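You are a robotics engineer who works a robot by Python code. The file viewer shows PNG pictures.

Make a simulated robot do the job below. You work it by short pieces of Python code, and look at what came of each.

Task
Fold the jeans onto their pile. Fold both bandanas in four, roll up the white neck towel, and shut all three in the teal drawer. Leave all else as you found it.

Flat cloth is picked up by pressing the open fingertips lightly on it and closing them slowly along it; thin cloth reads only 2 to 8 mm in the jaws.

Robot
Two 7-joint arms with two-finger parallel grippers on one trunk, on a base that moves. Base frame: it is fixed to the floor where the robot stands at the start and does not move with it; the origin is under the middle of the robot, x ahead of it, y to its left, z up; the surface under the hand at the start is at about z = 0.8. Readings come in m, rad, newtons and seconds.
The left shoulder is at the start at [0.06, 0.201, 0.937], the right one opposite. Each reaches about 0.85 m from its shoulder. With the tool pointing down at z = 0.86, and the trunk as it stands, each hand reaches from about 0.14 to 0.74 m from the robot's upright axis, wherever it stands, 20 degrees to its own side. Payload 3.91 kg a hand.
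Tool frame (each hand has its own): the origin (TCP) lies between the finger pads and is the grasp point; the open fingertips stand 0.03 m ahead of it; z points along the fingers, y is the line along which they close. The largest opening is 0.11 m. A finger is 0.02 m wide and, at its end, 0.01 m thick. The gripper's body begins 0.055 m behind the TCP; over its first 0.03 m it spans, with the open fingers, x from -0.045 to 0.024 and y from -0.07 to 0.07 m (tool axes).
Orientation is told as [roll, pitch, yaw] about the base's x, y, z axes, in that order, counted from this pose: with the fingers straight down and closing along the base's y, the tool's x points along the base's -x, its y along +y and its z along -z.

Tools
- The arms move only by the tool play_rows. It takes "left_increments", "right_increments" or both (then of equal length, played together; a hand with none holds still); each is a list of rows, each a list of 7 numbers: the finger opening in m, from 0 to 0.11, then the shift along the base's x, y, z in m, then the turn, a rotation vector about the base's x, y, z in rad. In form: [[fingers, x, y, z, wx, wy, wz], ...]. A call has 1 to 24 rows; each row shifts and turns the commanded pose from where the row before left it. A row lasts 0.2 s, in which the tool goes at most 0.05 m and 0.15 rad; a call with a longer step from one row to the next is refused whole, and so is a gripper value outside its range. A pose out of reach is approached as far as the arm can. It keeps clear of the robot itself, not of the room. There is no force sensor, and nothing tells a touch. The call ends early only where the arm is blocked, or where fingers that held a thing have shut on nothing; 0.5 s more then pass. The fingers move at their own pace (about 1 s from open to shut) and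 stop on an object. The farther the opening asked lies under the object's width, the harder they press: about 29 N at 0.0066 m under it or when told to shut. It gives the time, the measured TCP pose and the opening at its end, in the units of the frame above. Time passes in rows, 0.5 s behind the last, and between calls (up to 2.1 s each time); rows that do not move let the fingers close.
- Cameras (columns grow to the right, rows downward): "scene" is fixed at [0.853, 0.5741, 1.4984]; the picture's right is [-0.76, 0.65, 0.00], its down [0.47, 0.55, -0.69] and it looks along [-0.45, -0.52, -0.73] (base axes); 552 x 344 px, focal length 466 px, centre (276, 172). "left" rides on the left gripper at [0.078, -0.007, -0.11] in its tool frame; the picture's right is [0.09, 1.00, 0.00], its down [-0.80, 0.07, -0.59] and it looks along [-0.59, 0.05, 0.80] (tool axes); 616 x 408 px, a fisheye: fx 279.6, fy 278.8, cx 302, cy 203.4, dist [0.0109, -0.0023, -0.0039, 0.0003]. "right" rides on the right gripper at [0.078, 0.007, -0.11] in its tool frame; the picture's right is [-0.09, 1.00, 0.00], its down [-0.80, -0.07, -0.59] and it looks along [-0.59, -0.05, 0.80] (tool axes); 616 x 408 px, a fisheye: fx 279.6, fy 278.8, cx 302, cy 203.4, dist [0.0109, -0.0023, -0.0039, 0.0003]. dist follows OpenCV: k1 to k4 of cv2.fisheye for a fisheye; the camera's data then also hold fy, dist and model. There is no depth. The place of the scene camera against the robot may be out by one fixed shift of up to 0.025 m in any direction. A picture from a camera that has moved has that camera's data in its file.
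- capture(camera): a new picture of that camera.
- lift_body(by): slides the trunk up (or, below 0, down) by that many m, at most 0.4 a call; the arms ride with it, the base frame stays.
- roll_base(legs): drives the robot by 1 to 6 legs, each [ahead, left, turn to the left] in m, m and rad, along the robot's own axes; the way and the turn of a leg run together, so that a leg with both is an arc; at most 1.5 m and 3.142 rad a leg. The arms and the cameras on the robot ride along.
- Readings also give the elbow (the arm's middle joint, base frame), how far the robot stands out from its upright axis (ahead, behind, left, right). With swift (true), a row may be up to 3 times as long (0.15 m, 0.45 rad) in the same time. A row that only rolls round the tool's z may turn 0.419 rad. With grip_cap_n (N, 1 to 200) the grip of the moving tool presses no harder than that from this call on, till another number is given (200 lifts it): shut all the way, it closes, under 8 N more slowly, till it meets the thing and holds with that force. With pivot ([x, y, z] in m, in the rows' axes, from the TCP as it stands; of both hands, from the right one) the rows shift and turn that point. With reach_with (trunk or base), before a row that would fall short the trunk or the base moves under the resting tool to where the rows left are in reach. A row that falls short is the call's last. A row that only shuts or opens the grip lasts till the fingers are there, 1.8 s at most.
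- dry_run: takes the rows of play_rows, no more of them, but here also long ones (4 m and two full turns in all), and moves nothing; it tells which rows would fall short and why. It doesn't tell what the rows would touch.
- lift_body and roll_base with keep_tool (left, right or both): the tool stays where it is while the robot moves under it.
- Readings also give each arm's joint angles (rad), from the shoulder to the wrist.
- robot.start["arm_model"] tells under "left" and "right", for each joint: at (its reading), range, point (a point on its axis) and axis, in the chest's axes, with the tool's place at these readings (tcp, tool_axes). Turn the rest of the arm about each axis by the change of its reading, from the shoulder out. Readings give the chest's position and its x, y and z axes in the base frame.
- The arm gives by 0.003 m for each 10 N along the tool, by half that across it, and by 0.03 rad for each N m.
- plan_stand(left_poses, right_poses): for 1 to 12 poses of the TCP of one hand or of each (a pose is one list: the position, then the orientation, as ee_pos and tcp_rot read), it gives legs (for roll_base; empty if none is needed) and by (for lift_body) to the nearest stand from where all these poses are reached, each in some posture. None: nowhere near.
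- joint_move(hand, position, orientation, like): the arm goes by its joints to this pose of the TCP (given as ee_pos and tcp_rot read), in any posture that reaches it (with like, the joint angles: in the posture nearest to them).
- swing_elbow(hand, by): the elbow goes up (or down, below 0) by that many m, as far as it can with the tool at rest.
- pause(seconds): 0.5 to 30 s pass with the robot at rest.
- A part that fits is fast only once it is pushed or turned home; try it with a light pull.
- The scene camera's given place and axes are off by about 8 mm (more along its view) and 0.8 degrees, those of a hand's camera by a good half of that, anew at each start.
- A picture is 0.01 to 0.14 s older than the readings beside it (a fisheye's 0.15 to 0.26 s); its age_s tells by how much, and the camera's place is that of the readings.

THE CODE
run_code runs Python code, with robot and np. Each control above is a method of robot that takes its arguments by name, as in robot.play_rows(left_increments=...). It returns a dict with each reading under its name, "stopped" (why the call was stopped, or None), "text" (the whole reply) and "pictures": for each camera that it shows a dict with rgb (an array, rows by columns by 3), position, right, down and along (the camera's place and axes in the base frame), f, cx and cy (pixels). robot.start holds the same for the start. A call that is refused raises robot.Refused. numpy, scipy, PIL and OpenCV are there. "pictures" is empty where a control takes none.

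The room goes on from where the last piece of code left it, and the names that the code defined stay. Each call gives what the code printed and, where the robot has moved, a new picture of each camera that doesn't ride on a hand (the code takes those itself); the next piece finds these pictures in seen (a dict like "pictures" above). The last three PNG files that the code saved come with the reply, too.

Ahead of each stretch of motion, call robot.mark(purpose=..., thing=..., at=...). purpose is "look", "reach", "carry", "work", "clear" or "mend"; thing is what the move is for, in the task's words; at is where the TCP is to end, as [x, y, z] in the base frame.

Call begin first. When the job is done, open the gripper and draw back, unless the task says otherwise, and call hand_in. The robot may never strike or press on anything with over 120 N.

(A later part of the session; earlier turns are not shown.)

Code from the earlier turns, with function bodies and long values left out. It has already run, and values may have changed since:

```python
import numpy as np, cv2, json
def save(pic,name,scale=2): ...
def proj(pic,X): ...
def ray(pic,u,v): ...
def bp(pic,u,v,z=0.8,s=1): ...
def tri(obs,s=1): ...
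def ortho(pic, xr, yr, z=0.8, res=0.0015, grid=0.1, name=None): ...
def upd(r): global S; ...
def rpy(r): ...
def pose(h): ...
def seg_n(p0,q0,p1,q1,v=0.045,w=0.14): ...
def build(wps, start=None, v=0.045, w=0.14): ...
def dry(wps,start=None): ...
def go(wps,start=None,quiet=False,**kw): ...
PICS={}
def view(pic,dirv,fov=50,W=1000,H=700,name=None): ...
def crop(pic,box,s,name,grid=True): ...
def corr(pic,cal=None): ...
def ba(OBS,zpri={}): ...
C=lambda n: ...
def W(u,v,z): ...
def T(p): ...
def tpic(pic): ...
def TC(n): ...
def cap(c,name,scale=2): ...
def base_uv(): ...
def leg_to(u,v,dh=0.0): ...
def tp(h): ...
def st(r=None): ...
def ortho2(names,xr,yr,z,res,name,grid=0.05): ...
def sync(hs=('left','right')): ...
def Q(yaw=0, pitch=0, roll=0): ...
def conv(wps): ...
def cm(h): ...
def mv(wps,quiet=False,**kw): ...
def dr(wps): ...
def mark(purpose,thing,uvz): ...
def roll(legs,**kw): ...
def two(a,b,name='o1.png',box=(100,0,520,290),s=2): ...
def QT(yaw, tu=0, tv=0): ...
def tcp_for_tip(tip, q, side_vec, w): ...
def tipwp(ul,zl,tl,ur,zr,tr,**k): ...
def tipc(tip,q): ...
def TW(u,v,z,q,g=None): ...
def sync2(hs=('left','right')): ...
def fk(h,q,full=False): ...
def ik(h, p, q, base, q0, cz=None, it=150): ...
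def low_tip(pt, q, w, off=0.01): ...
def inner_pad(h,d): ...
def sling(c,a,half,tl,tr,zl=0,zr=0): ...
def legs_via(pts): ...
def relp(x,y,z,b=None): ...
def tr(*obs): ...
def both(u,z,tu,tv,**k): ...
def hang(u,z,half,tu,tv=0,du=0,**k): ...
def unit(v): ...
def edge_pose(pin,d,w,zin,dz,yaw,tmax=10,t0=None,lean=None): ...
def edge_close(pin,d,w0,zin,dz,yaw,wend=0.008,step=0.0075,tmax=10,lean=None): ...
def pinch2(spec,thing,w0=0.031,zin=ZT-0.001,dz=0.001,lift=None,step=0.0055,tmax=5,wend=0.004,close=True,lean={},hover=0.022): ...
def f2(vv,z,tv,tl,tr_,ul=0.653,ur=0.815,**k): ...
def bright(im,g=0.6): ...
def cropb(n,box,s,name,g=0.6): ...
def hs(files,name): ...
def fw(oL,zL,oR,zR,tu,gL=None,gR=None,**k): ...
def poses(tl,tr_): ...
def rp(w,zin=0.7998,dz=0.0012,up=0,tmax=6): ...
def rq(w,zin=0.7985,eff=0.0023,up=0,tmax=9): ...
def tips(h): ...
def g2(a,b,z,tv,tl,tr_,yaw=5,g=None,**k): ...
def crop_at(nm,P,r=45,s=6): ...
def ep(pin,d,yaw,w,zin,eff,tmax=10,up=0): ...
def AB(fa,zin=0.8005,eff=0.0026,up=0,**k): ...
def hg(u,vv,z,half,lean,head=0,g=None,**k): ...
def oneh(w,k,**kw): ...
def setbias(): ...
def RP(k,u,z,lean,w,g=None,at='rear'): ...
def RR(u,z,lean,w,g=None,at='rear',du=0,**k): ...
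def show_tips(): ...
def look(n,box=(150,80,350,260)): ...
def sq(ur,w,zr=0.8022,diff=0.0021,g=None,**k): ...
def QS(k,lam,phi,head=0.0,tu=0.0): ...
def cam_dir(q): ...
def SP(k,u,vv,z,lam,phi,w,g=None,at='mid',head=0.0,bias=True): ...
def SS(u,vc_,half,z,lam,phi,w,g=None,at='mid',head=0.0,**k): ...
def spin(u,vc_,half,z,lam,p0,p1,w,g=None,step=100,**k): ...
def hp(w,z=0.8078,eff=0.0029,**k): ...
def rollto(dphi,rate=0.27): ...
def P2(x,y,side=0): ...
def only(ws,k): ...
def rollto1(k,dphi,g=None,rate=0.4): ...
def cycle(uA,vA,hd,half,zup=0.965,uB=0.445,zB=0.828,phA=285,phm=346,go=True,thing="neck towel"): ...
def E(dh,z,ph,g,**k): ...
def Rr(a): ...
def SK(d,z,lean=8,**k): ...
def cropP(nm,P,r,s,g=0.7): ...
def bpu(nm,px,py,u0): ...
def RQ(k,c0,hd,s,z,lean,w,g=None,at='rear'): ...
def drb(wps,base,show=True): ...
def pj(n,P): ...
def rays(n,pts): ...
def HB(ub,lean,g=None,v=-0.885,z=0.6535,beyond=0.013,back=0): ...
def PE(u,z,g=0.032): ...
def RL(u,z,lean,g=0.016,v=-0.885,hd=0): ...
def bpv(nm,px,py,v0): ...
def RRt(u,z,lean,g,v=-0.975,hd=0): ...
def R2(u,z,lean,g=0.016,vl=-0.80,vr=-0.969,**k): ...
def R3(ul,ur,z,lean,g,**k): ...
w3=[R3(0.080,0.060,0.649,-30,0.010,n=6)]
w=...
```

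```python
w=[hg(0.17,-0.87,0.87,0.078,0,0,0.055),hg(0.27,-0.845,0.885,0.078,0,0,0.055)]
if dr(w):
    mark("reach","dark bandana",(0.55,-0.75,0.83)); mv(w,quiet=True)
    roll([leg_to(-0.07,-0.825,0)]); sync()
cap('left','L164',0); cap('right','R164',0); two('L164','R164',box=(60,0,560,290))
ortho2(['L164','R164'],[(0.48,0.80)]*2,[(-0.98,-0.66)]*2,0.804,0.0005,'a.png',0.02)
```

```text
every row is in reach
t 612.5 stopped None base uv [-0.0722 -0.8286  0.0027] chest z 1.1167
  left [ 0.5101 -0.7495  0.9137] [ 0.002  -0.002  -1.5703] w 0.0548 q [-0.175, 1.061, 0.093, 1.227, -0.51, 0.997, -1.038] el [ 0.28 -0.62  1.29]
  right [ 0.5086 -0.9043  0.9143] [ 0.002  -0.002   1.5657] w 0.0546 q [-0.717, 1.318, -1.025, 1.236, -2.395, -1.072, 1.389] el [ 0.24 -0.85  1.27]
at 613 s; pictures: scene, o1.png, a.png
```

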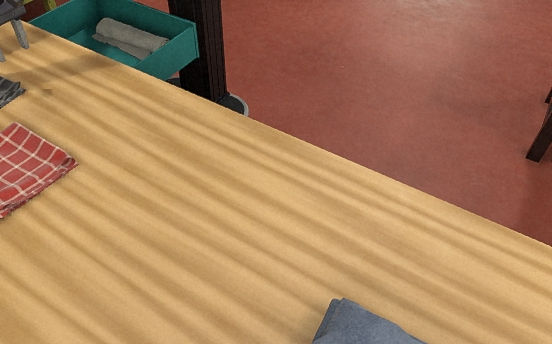

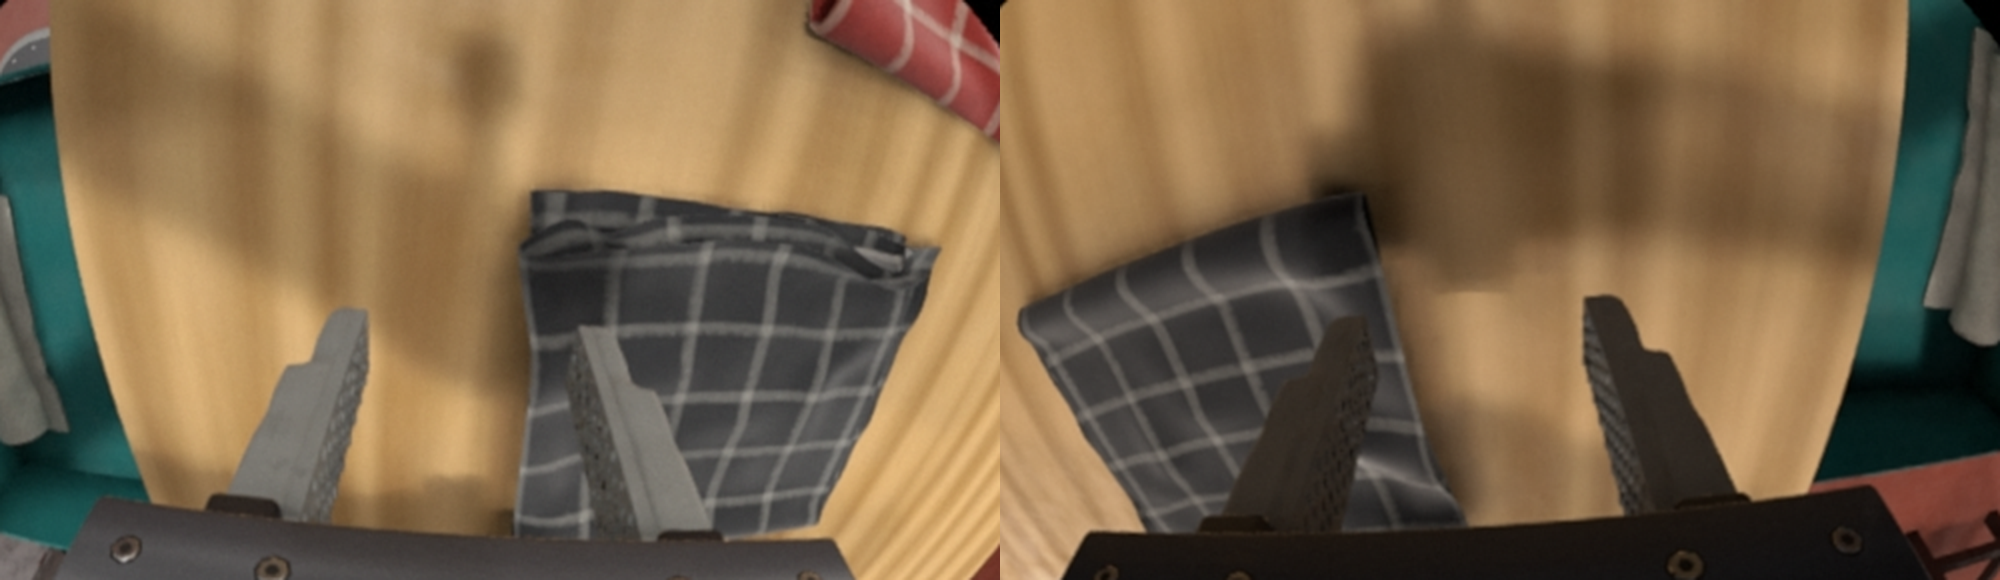

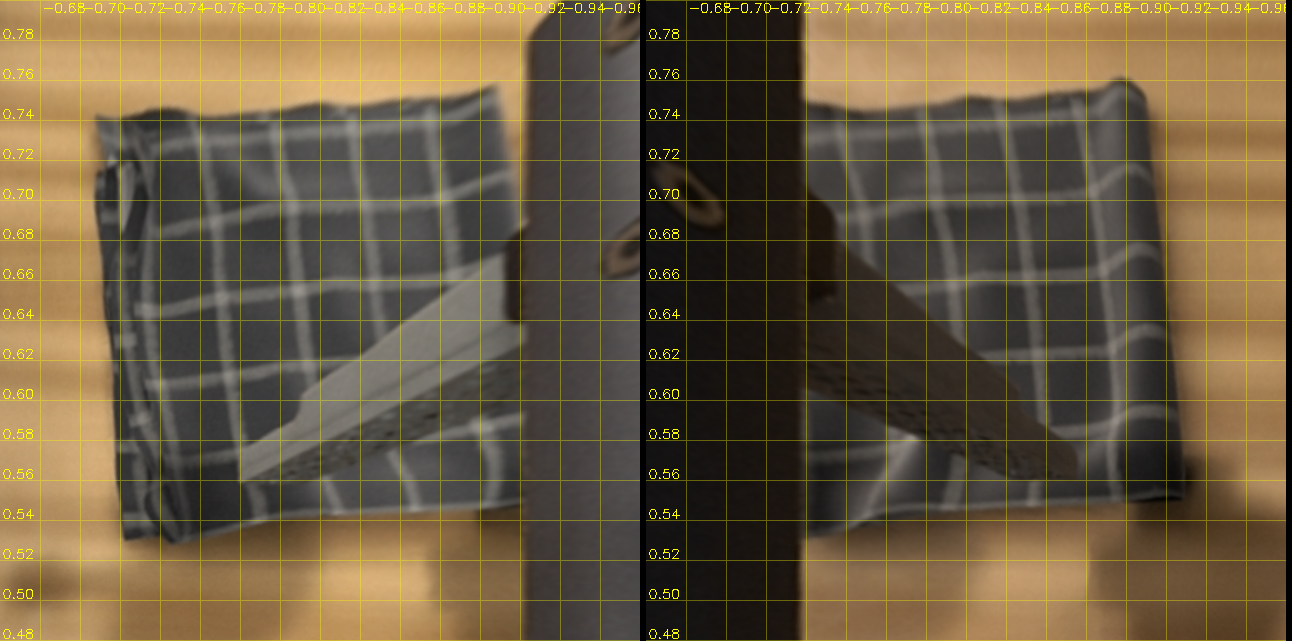

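```python
def E2(pins,hd,w,zin,eff,up=0,tmax=10,**k):
    d=[np.cos(np.radians(hd)),np.sin(np.radians(hd))]
    return dict(L=ep(pins[0],d,hd-90,w,zin,eff,tmax,up),R=ep(pins[1],d,hd+90,w,zin,eff,tmax,up),**k)
pinsD=[(0.574,-0.762),(0.586,-0.907)]
w=[E2(pinsD,5,0.052,0.801,0.004,up=0.022)]
if dr(w+[E2(pinsD,5,0.052,0.801,0.004),E2(pinsD,5,0.0,0.801,0.004)]):
    mark("reach","dark bandana",E2(pinsD,5,0.052,0.801,0.004)['L'][0]); mv(w)
show_tips()
cap('left','L165',0); cap('right','R165',0); 
for n in ('L165','R165'): PICS[n+'b']=dict(PICS[n],rgb=bright(np.asarray(PICS[n]['rgb']),0.7))
two('L165b','R165b',box=(110,20,500,280))
ortho2(['L165b','R165b'],[(0.49,0.63)]*2,[(-0.84,-0.69),(-0.97,-0.82)],0.803,0.00025,'a.png',0.02)
```

```text
every row is in reach
t 614.3 stopped None base uv [-0.0722 -0.8286  0.0027] chest z 1.1168
  left [ 0.5457 -0.7638  0.8526] [ 0.061  -0.002  -1.4843] w 0.0519 q [-0.18, 1.248, 0.051, 1.059, -0.524, 0.909, -0.96] el [ 0.3  -0.64  1.24]
  right [ 0.5581 -0.9097  0.8515] [-0.066   0.002   1.6567] w 0.0517 q [-0.567, 1.468, -0.983, 1.023, -2.361, -0.988, 1.325] el [ 0.27 -0.87  1.21]
  err right [-0.1421 -0.2562  0.2399] mm 0.003
  err left [-0.5381  0.5915  1.3399] mm 0.004
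left w 0.0519 rear [ 0.5217 -0.766   0.8211] front [ 0.5733 -0.7615  0.8242]
right w 0.0517 rear [ 0.5344 -0.9118  0.8199] front [ 0.5858 -0.9074  0.8233]
at 614 s; pictures: scene, o1.png, a.png
```

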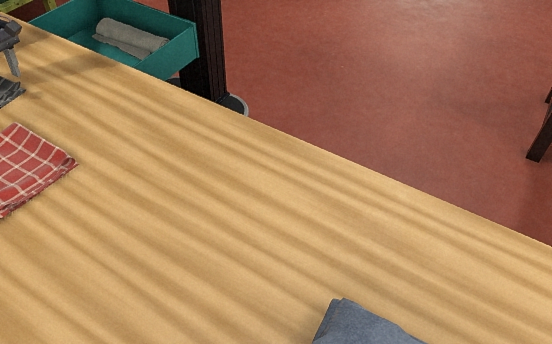

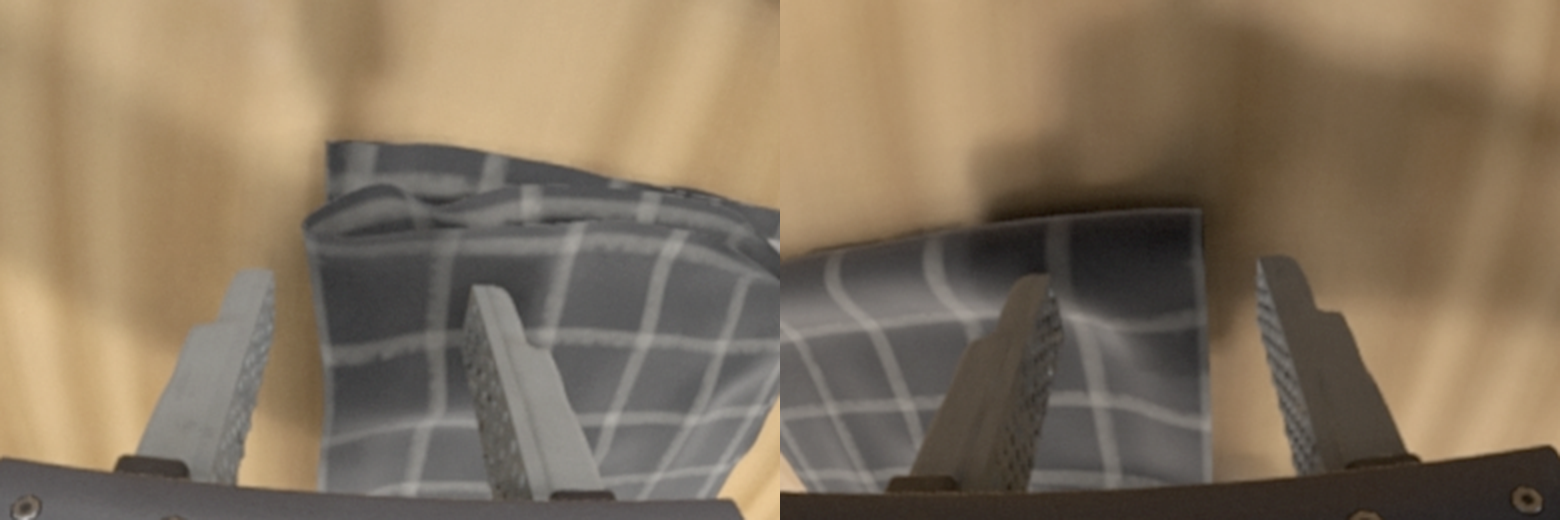

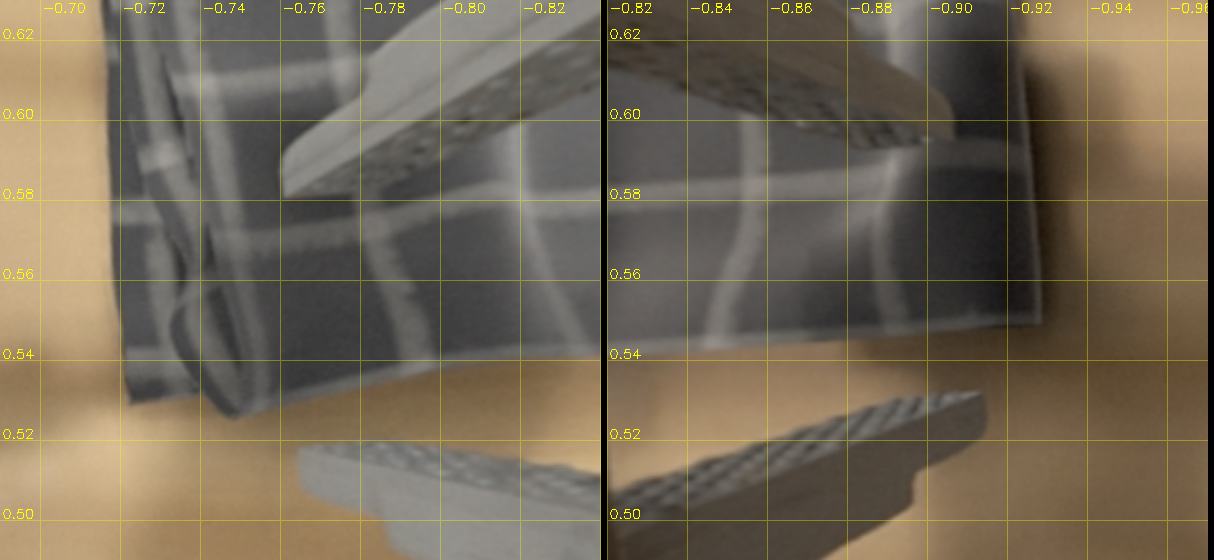

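```python
def closeseq(pins,hd,w0,zin,eff,step=0.0065):
    n=int(np.ceil(w0/step)); out=[E2(pins,hd,w0*(1-i/n),zin+0.0004,eff) for i in range(1,n+1)]
    return out
def adj(w,dl=0,dr_=0):
    w=dict(w); w['L']=(w['L'][0]+[0,0,dl],)+tuple(w['L'][1:]); w['R']=(w['R'][0]+[0,0,dr_],)+tuple(w['R'][1:]); return w
pinsD=[(0.572,-0.762),(0.586,-0.907)]
mv([adj(E2(pinsD,5,0.052,0.801,0.004,n=3),-0.001)]); show_tips()
cap('left','L166',0); cap('right','R166',0)
for n in ('L166','R166'): PICS[n+'b']=dict(PICS[n],rgb=bright(np.asarray(PICS[n]['rgb']),0.7))
two('L166b','R166b',box=(160,60,440,260),s=3)
```

```text
t 615.3 stopped None base uv [-0.0722 -0.8286  0.0027] chest z 1.1171
  left [ 0.5439 -0.7641  0.8321] [ 0.061  -0.002  -1.4863] w 0.0517 q [-0.171, 1.29, 0.042, 1.049, -0.531, 0.878, -0.956] el [ 0.31 -0.64  1.22]
  right [ 0.5583 -0.9089  0.8327] [-0.07    0.002   1.6567] w 0.0519 q [-0.552, 1.504, -0.974, 1.005, -2.346, -0.962, 1.321] el [ 0.28 -0.87  1.2 ]
  err right [0.1167 0.5008 3.4399] mm 0.006
  err left [-0.3109  0.3519  3.8399] mm 0.005
left w 0.0517 rear [ 0.52   -0.7662  0.8006] front [ 0.5715 -0.7618  0.8037]
right w 0.0519 rear [ 0.5346 -0.911   0.801 ] front [ 0.5862 -0.9066  0.8046]
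at 615 s; pictures: scene, o1.png
```

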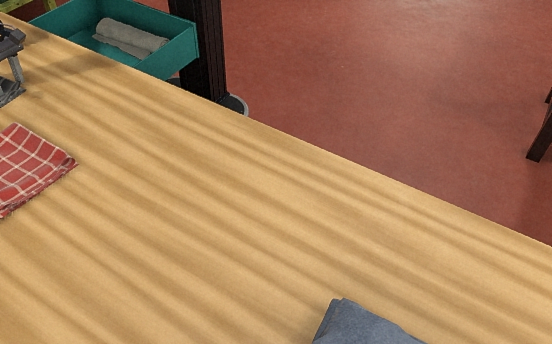

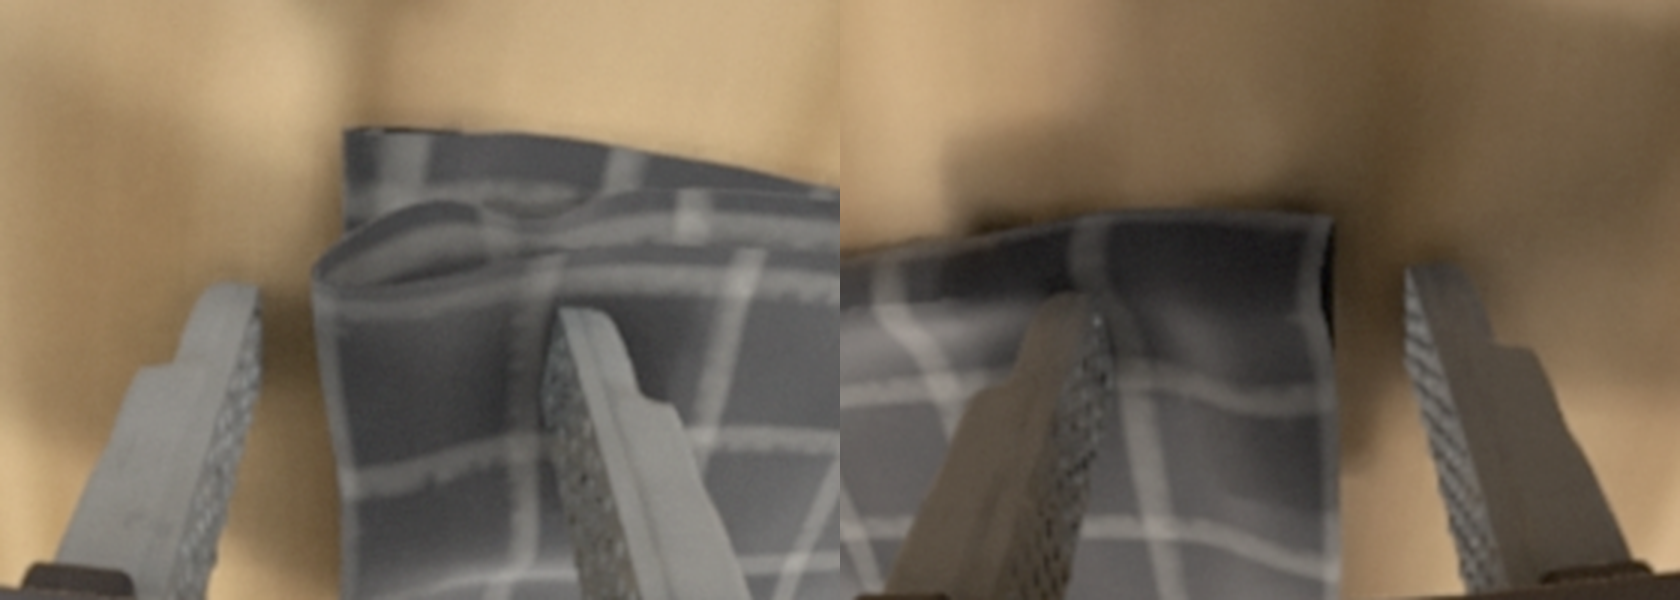

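```python
cs=[adj(w,-0.001) for w in closeseq(pinsD,5,0.052,0.801,0.004)]
last=cs[-1]
mark("work","dark bandana",last['L'][0]); mv(cs+[dict(last,n=2)])
mv([dict(L=(last['L'][0]+[0.004,0,0.04],),R=(last['R'][0]+[0.004,0,0.04],),n=3)])
cap('left','L167',0); cap('right','R167',0); cap('scene','S167',0)
for n in ('L167','R167'): PICS[n+'b']=dict(PICS[n],rgb=bright(np.asarray(PICS[n]['rgb']),0.7))
two('L167b','R167b',box=(140,20,480,280),s=2.5); cropb('S167',(0,40,80,130),10,'c.png',0.7)
```

```text
t 617.5 stopped None base uv [-0.072  -0.8285  0.0027] chest z 1.1168
  left [ 0.5643 -0.7633  0.8329] [ 0.181  -0.002  -1.4813] w 0.0067 q [-0.197, 1.286, -0.005, 1.065, -0.576, 0.757, -0.901] el [ 0.31 -0.65  1.23]
  right [ 0.5788 -0.9066  0.8331] [-0.182  -0.002   1.6617] w 0.0063 q [-0.552, 1.501, -0.967, 1.018, -2.306, -0.843, 1.286] el [ 0.28 -0.87  1.2 ]
  err right [-0.0604  1.0079  2.5031] mm 0.009
  err left [-0.5945 -0.6897  3.3031] mm 0.007
t 618.6 stopped None base uv [-0.0722 -0.8286  0.0027] chest z 1.1167
  left [ 0.5682 -0.7621  0.8703] [ 0.176   0.     -1.4833] w 0.0032 q [-0.209, 1.218, 0.012, 1.07, -0.562, 0.829, -0.922] el [ 0.3  -0.65  1.25]
  right [ 0.5823 -0.9081  0.8707] [-0.178  -0.002   1.6607] w 0.0029 q [-0.579, 1.443, -1.0, 1.026, -2.325, -0.909, 1.295] el [ 0.27 -0.87  1.22]
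  err right [-0.5616 -0.505   0.1031] mm 0.005
  err left [-0.6011  0.4817  0.7031] mm 0.001
at 619 s; pictures: scene, o1.png, c.png
```

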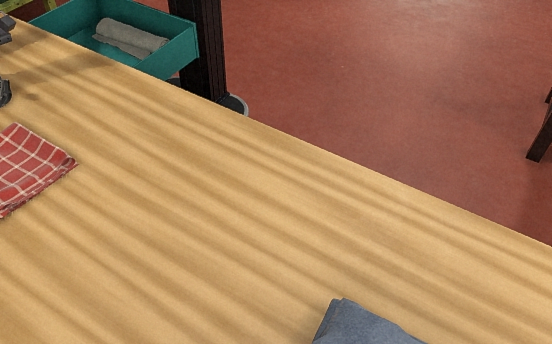

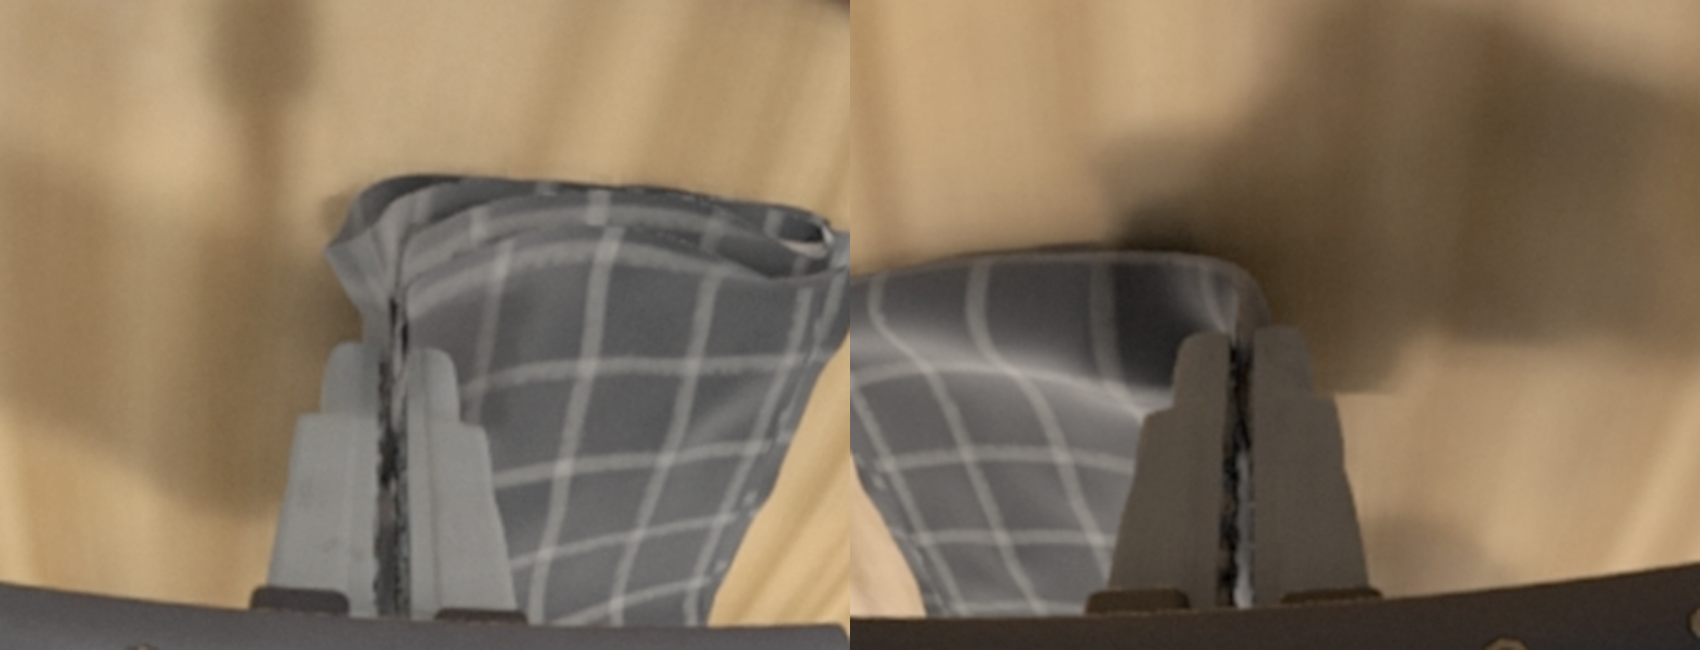

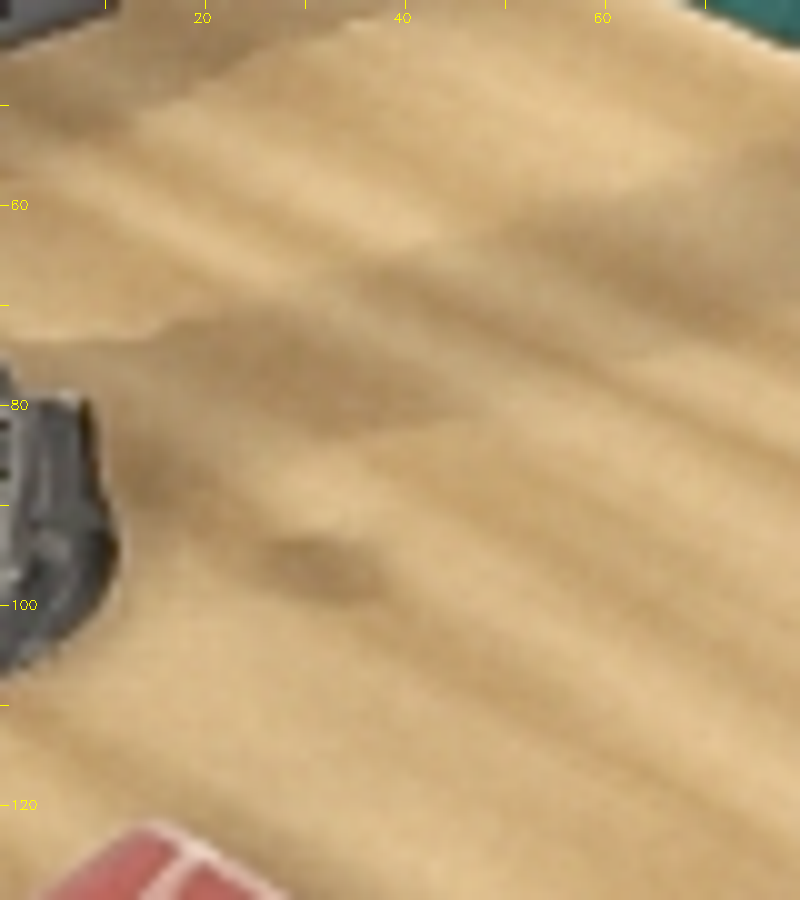

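```python
HALF=0.0735
w=[hg(0.60,-0.834,0.90,HALF,10,4,0.0),hg(0.60,-0.834,0.96,HALF,10,2,0.0),hg(0.57,-0.835,1.0,HALF,10,0,0.0)]
if dr(w):
    mark("carry","dark bandana",(0.13,-0.845,0.655)); mv([dict(x,v=0.035) for x in w],quiet=True)
    roll([leg_to(-0.27,-0.905,0)]); sync()
cap('left','L168',0); cap('right','R168',0); cap('scene','S168',0)
for n in ('L168','R168'): PICS[n+'b']=dict(PICS[n],rgb=bright(np.asarray(PICS[n]['rgb']),0.7))
two('L168b','R168b',box=(140,0,480,280),s=2.5)
```

```text
every row is in reach
t 622.5 stopped None base uv [-0.2711 -0.9049 -0.0023] chest z 1.1169
  left [ 0.3636 -0.8383  1.0306] [ 0.178   0.     -1.5733] w 0.0032 q [-0.26, 0.965, 0.093, 1.037, -0.515, 1.124, -1.072] el [ 0.06 -0.7   1.32]
  right [ 0.3633 -0.9854  1.03  ] [-0.178  -0.003   1.5727] w 0.0029 q [-0.735, 1.197, -1.127, 1.066, -2.44, -1.161, 1.433] el [ 0.02 -0.95  1.3 ]
at 623 s; pictures: scene, o1.png
```

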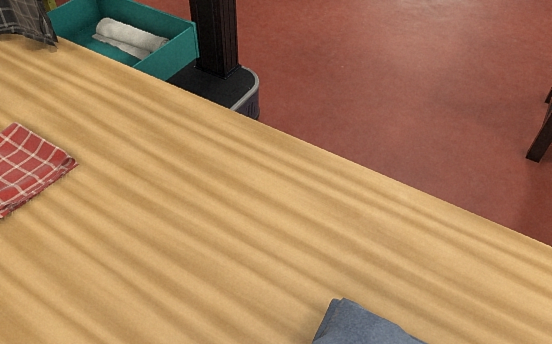

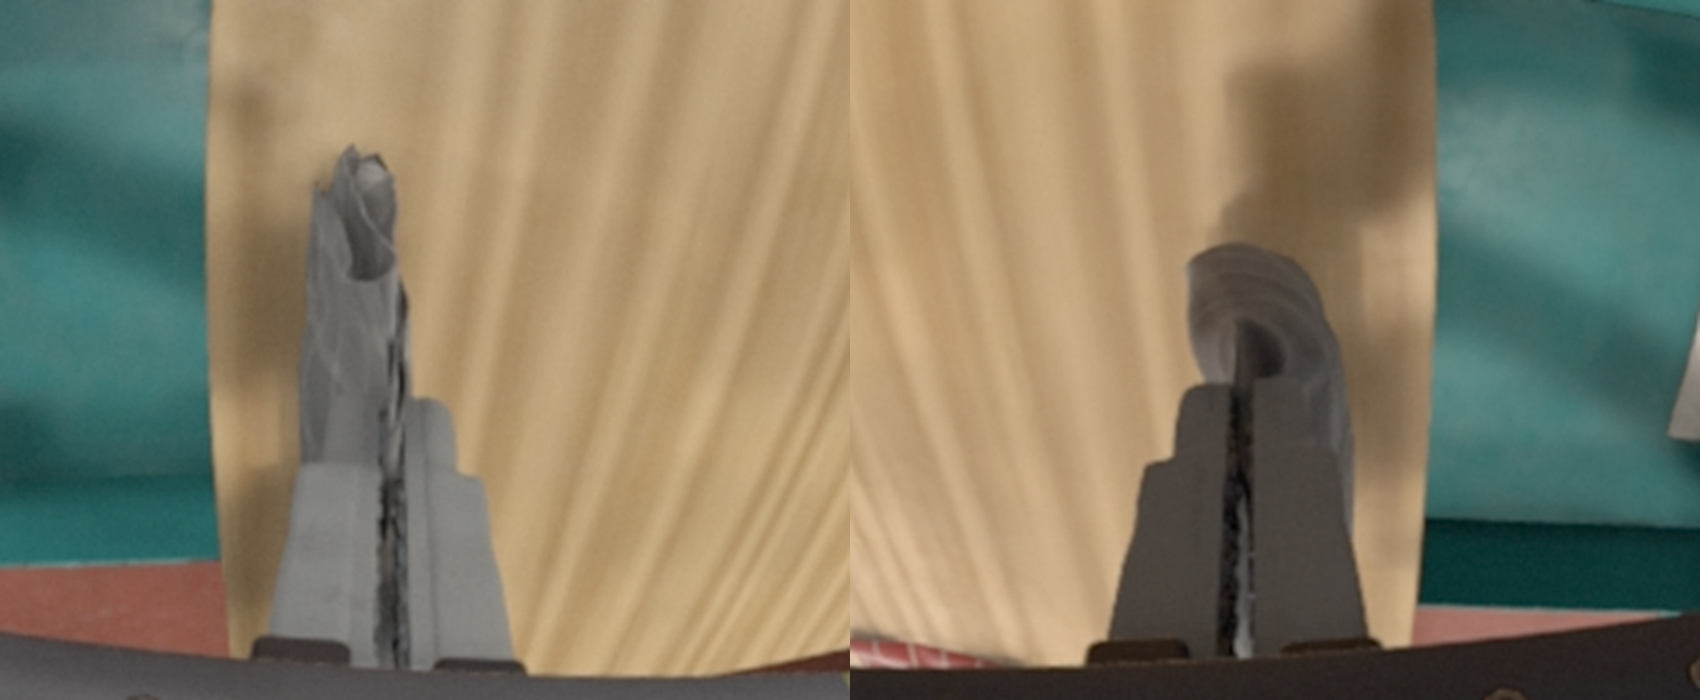

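```python
vc=-0.912
w=[hg(0.285,vc,0.99,HALF,11,0,0.0),hg(0.27,vc,0.95,HALF,12,0,0.0,n=2),hg(0.272,vc,0.88,HALF,13,0,0.0,n=2),hg(0.296,vc,0.80,HALF,15,0,0.0,n=3),hg(0.277,vc,0.768,HALF,15,0,0.0,n=2),hg(0.243,vc,0.722,HALF,16,0,0.0,n=3)]
w2=[hg(0.19,vc,0.668,HALF,17,0,0.0,n=3),hg(0.152,vc,0.637,HALF,18,0,0.0,n=3),hg(0.131,vc,0.627,HALF,18,0,0.0,n=2)]
if dr(w+w2): mv(w)
cap('left','L169',0); cap('right','R169',0); cap('scene','S169',0)
for n in ('L169','R169'): PICS[n+'b']=dict(PICS[n],rgb=bright(np.asarray(PICS[n]['rgb']),0.55))
two('L169b','R169b',box=(140,0,480,280),s=2.5)
```

```text
every row is in reach
t 628.4 stopped None base uv [-0.2713 -0.905  -0.0023] chest z 1.1178
  left [ 0.2344 -0.8383  0.751 ] [ 0.279   0.002  -1.5703] w 0.0032 q [-0.485, 1.332, -0.387, 1.642, -0.766, 0.075, -0.445] el [ 0.08 -0.82  1.25]
  right [ 0.2344 -0.9855  0.7507] [-0.276  -0.002   1.5717] w 0.0029 q [-0.529, 1.353, -0.501, 1.663, -2.087, -0.07, 0.911] el [ 0.07 -0.97  1.24]
  err right [-0.3543  0.0342 -0.1379] mm 0.004
  err left [-0.3436  0.2424  0.1621] mm 0.002
at 629 s; pictures: scene, o1.png
```

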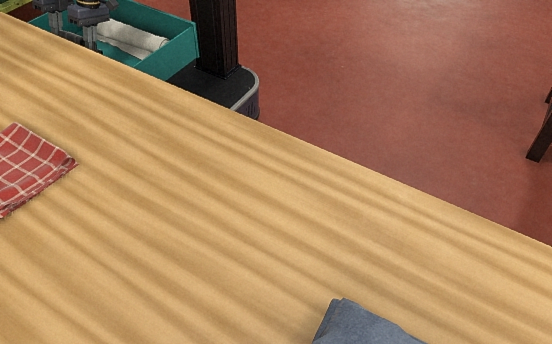

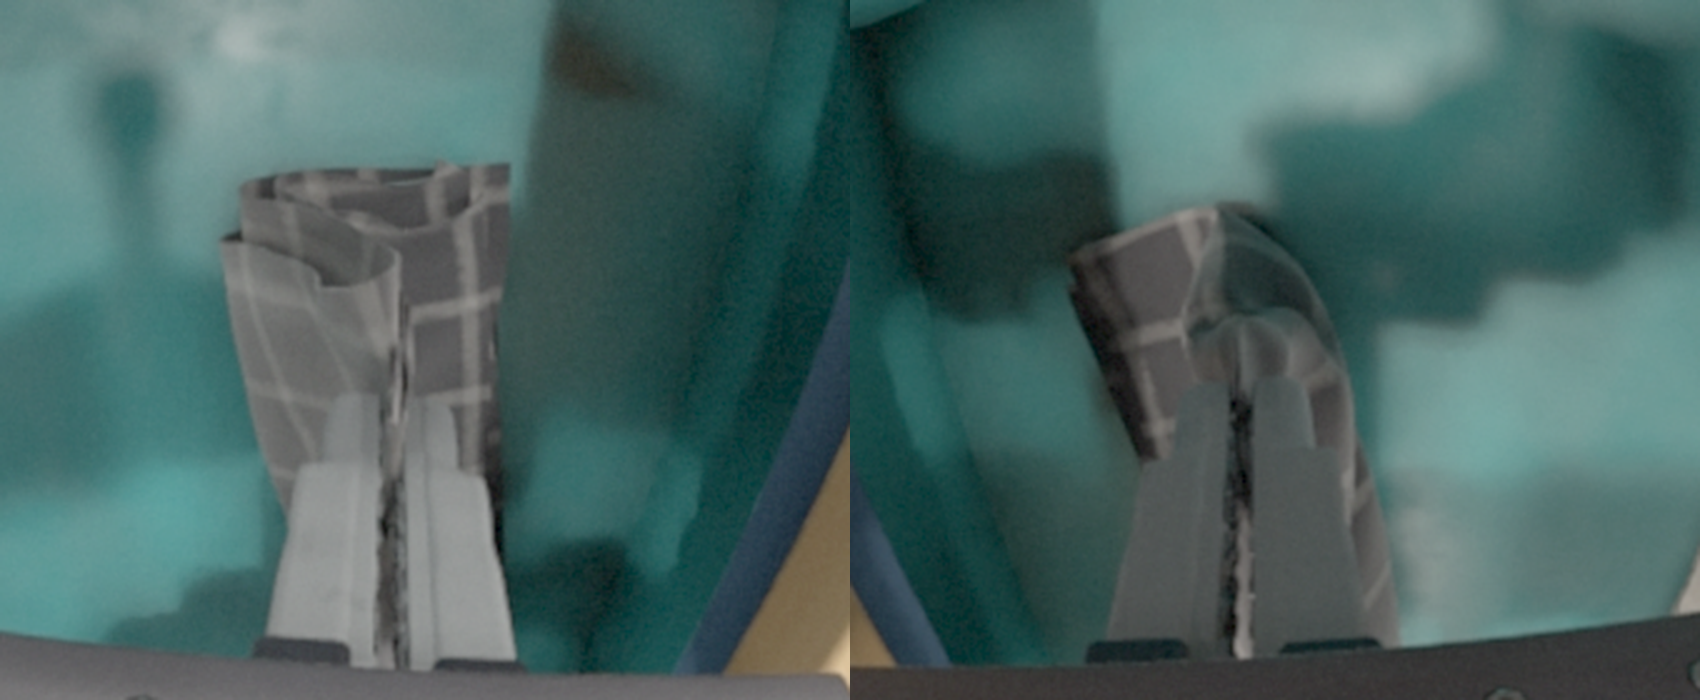

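```python
print([T(bp(C('L169'),*p,0.622)).round(3) for p in [(344,65),(236,75)]],[T(bp(C('R169'),*p,0.628)).round(3) for p in [(228,104),(290,82)]])
mv(w2)
cap('left','L170',0); cap('right','R170',0); cap('scene','S170',0)
for n in ('L170','R170'): PICS[n+'b']=dict(PICS[n],rgb=bright(np.asarray(PICS[n]['rgb']),0.55))
two('L170b','R170b',box=(60,0,560,280),s=2)
```

```text
[array([ 0.31 , -0.79 ,  0.622]), array([ 0.218, -0.801,  0.622])] [array([ 0.336, -0.995,  0.628]), array([ 0.275, -1.012,  0.628])]
t 630.8 stopped None base uv [-0.2712 -0.905  -0.0023] chest z 1.1179
  left [ 0.1219 -0.8394  0.6569] [ 0.316   0.002  -1.5703] w 0.004 q [-0.855, 1.785, -0.623, 1.813, -0.372, -0.419, -0.319] el [ 0.01 -0.96  1.14]
  right [ 0.1212 -0.9863  0.6562] [-0.319  -0.005   1.5717] w 0.004 q [-0.07, 1.531, 0.0, 1.84, -2.529, 0.637, 1.014] el [ 0.13 -1.09  1.14]
  err right [-0.5089 -0.8144  0.6683] mm 0.007
  err left [ 0.1319 -0.9272  1.3683] mm 0.003
at 631 s; pictures: scene, o1.png
```

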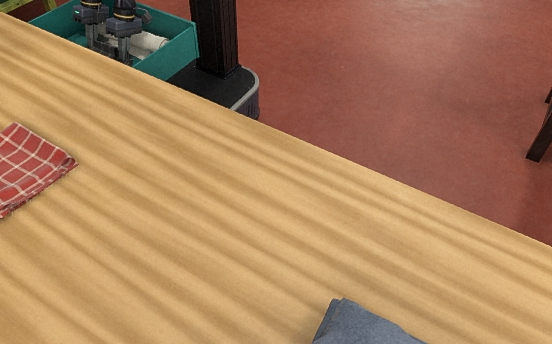

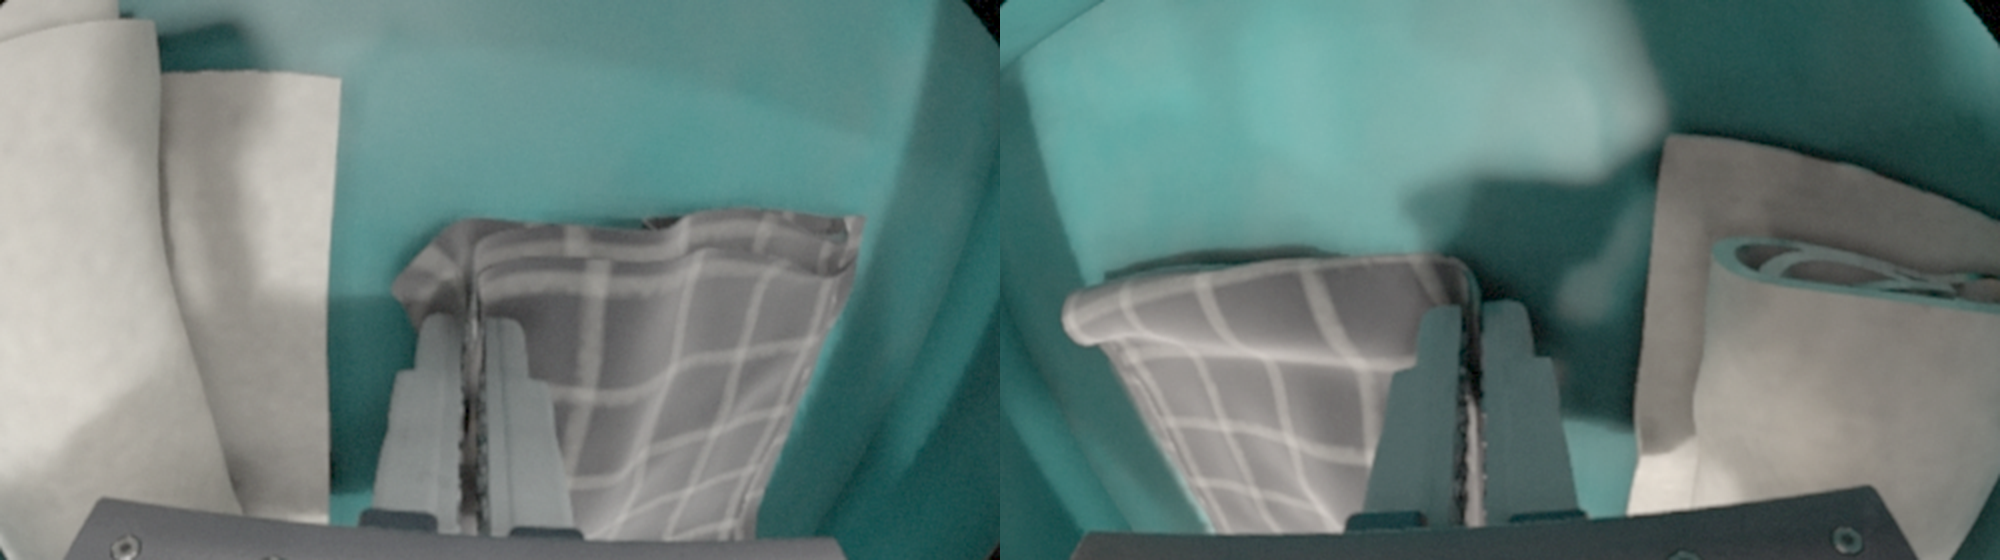

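```python
w=[hg(0.122,vc,0.631,HALF,18,0,0.03,n=2),hg(0.112,vc,0.640,HALF,17,0,0.03,n=2),hg(0.106,vc,0.675,HALF,14,0,0.03,n=2),hg(0.17,vc+0.01,0.79,0.078,4,0,0.055)]
if dr(w):
    mark("clear","dark bandana",(0.17,-0.825,0.82)); mv(w)
cap('left','L171',0); cap('right','R171',0); cap('scene','S171',0)
for n in ('L171','R171'): PICS[n+'b']=dict(PICS[n],rgb=bright(np.asarray(PICS[n]['rgb']),0.55))
two('L171b','R171b',box=(60,0,560,280),s=2)
ortho2(['L171b','R171b'],[(-0.04,0.40)]*2,[(-1.10,-0.70)]*2,0.623,0.0006,'a.png',0.05)
```

```text
every row is in reach
t 633.5 stopped None base uv [-0.2713 -0.905  -0.0023] chest z 1.1166
  left [ 0.1677 -0.824   0.8202] [ 0.072  -0.002  -1.5723] w 0.055 q [-0.316, 1.035, -0.108, 1.847, -0.775, 0.38, -0.585] el [ 0.07 -0.73  1.31]
  right [ 0.1673 -0.9803  0.8202] [-0.066  -0.004   1.5767] w 0.055 q [-0.848, 1.281, -0.803, 1.843, -2.098, -0.497, 1.054] el [ 0.   -0.91  1.29]
  err right [-0.5654 -0.3082  0.2731] mm 0.008
  err left [-0.2012 -0.0267  0.2731] mm 0.003
at 633 s; pictures: scene, o1.png, a.png
```

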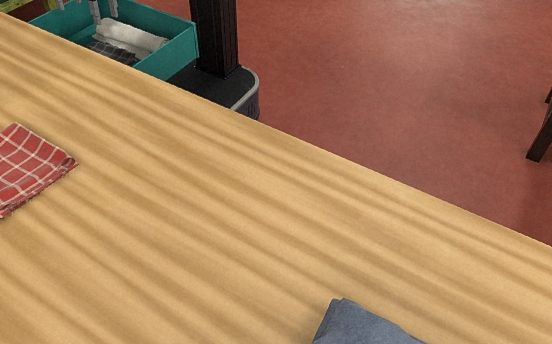

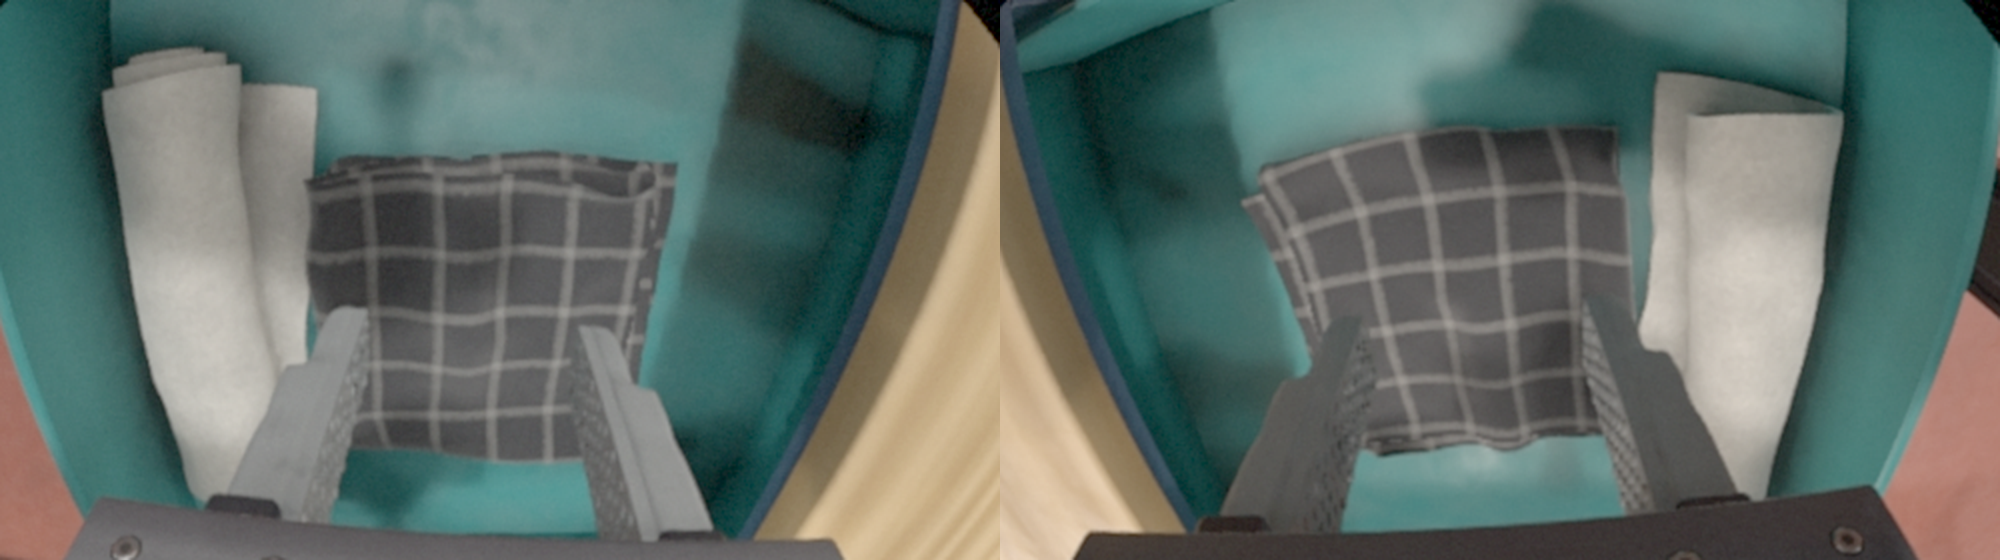

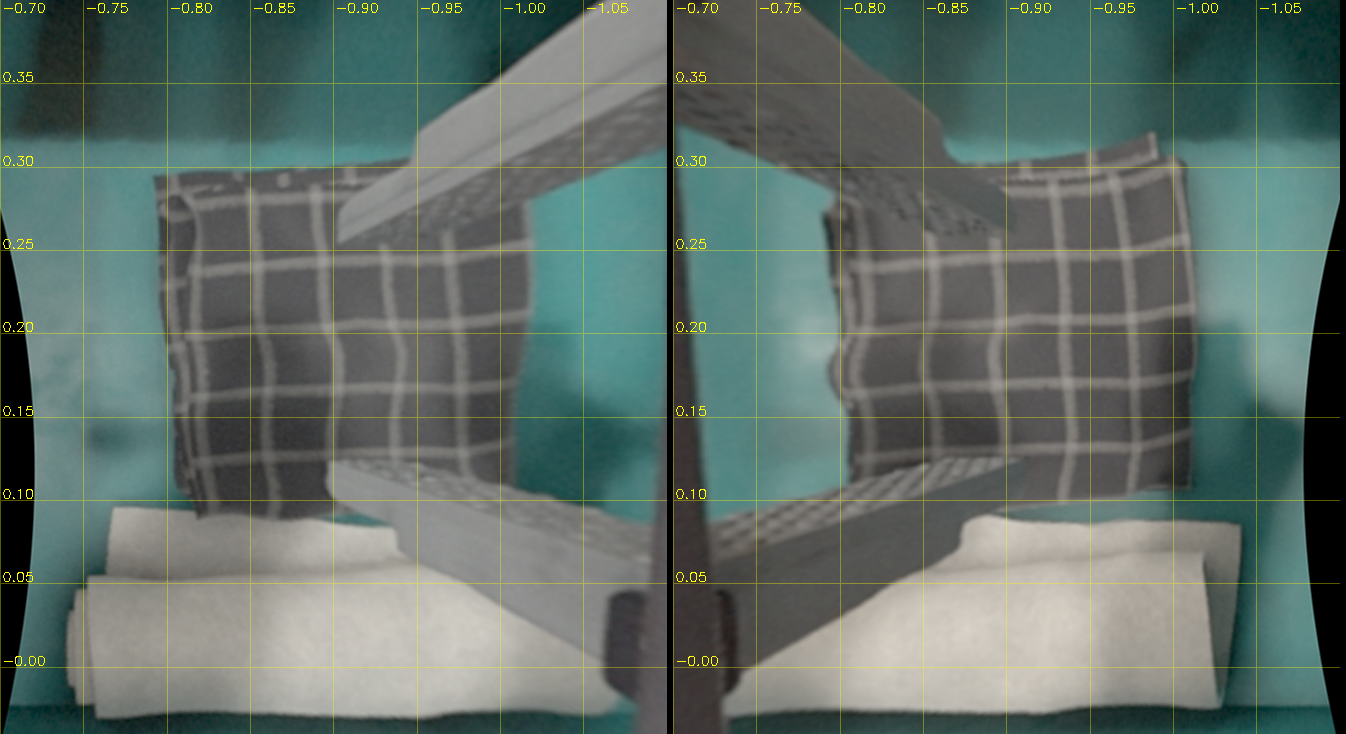

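```python
w=[hg(0.22,-0.903,0.86,0.078,1,0,0.055),hg(0.30,-0.905,0.88,0.078,0,0,0.055)]
if dr(w):
    mark("reach","red bandana",(0.64,-0.46,0.83)); mv(w,quiet=True)
    roll([leg_to(0.02,-0.53,0)]); sync()
cap('left','L172',0); cap('right','R172',0); cap('scene','S172',0); two('L172','R172',box=(60,0,560,290))
ortho2(['L172','R172','S172'],[(0.58,0.88)]*3,[(-0.68,-0.39)]*3,0.804,0.0005,'a.png',0.02)
```

```text
every row is in reach
t 638.7 stopped None base uv [ 0.0209 -0.5211  0.0127] chest z 1.1165
  left [ 0.5916 -0.4382  0.9085] [-0.004   0.     -1.5593] w 0.055 q [-0.147, 1.058, 0.145, 1.265, -0.569, 0.988, -0.991] el [ 0.37 -0.3   1.29]
  right [ 0.5927 -0.5936  0.9098] [0.002  0.     1.5837] w 0.055 q [-0.744, 1.333, -1.058, 1.278, -2.349, -1.063, 1.346] el [ 0.32 -0.54  1.27]
at 639 s; pictures: scene, o1.png, a.png
```

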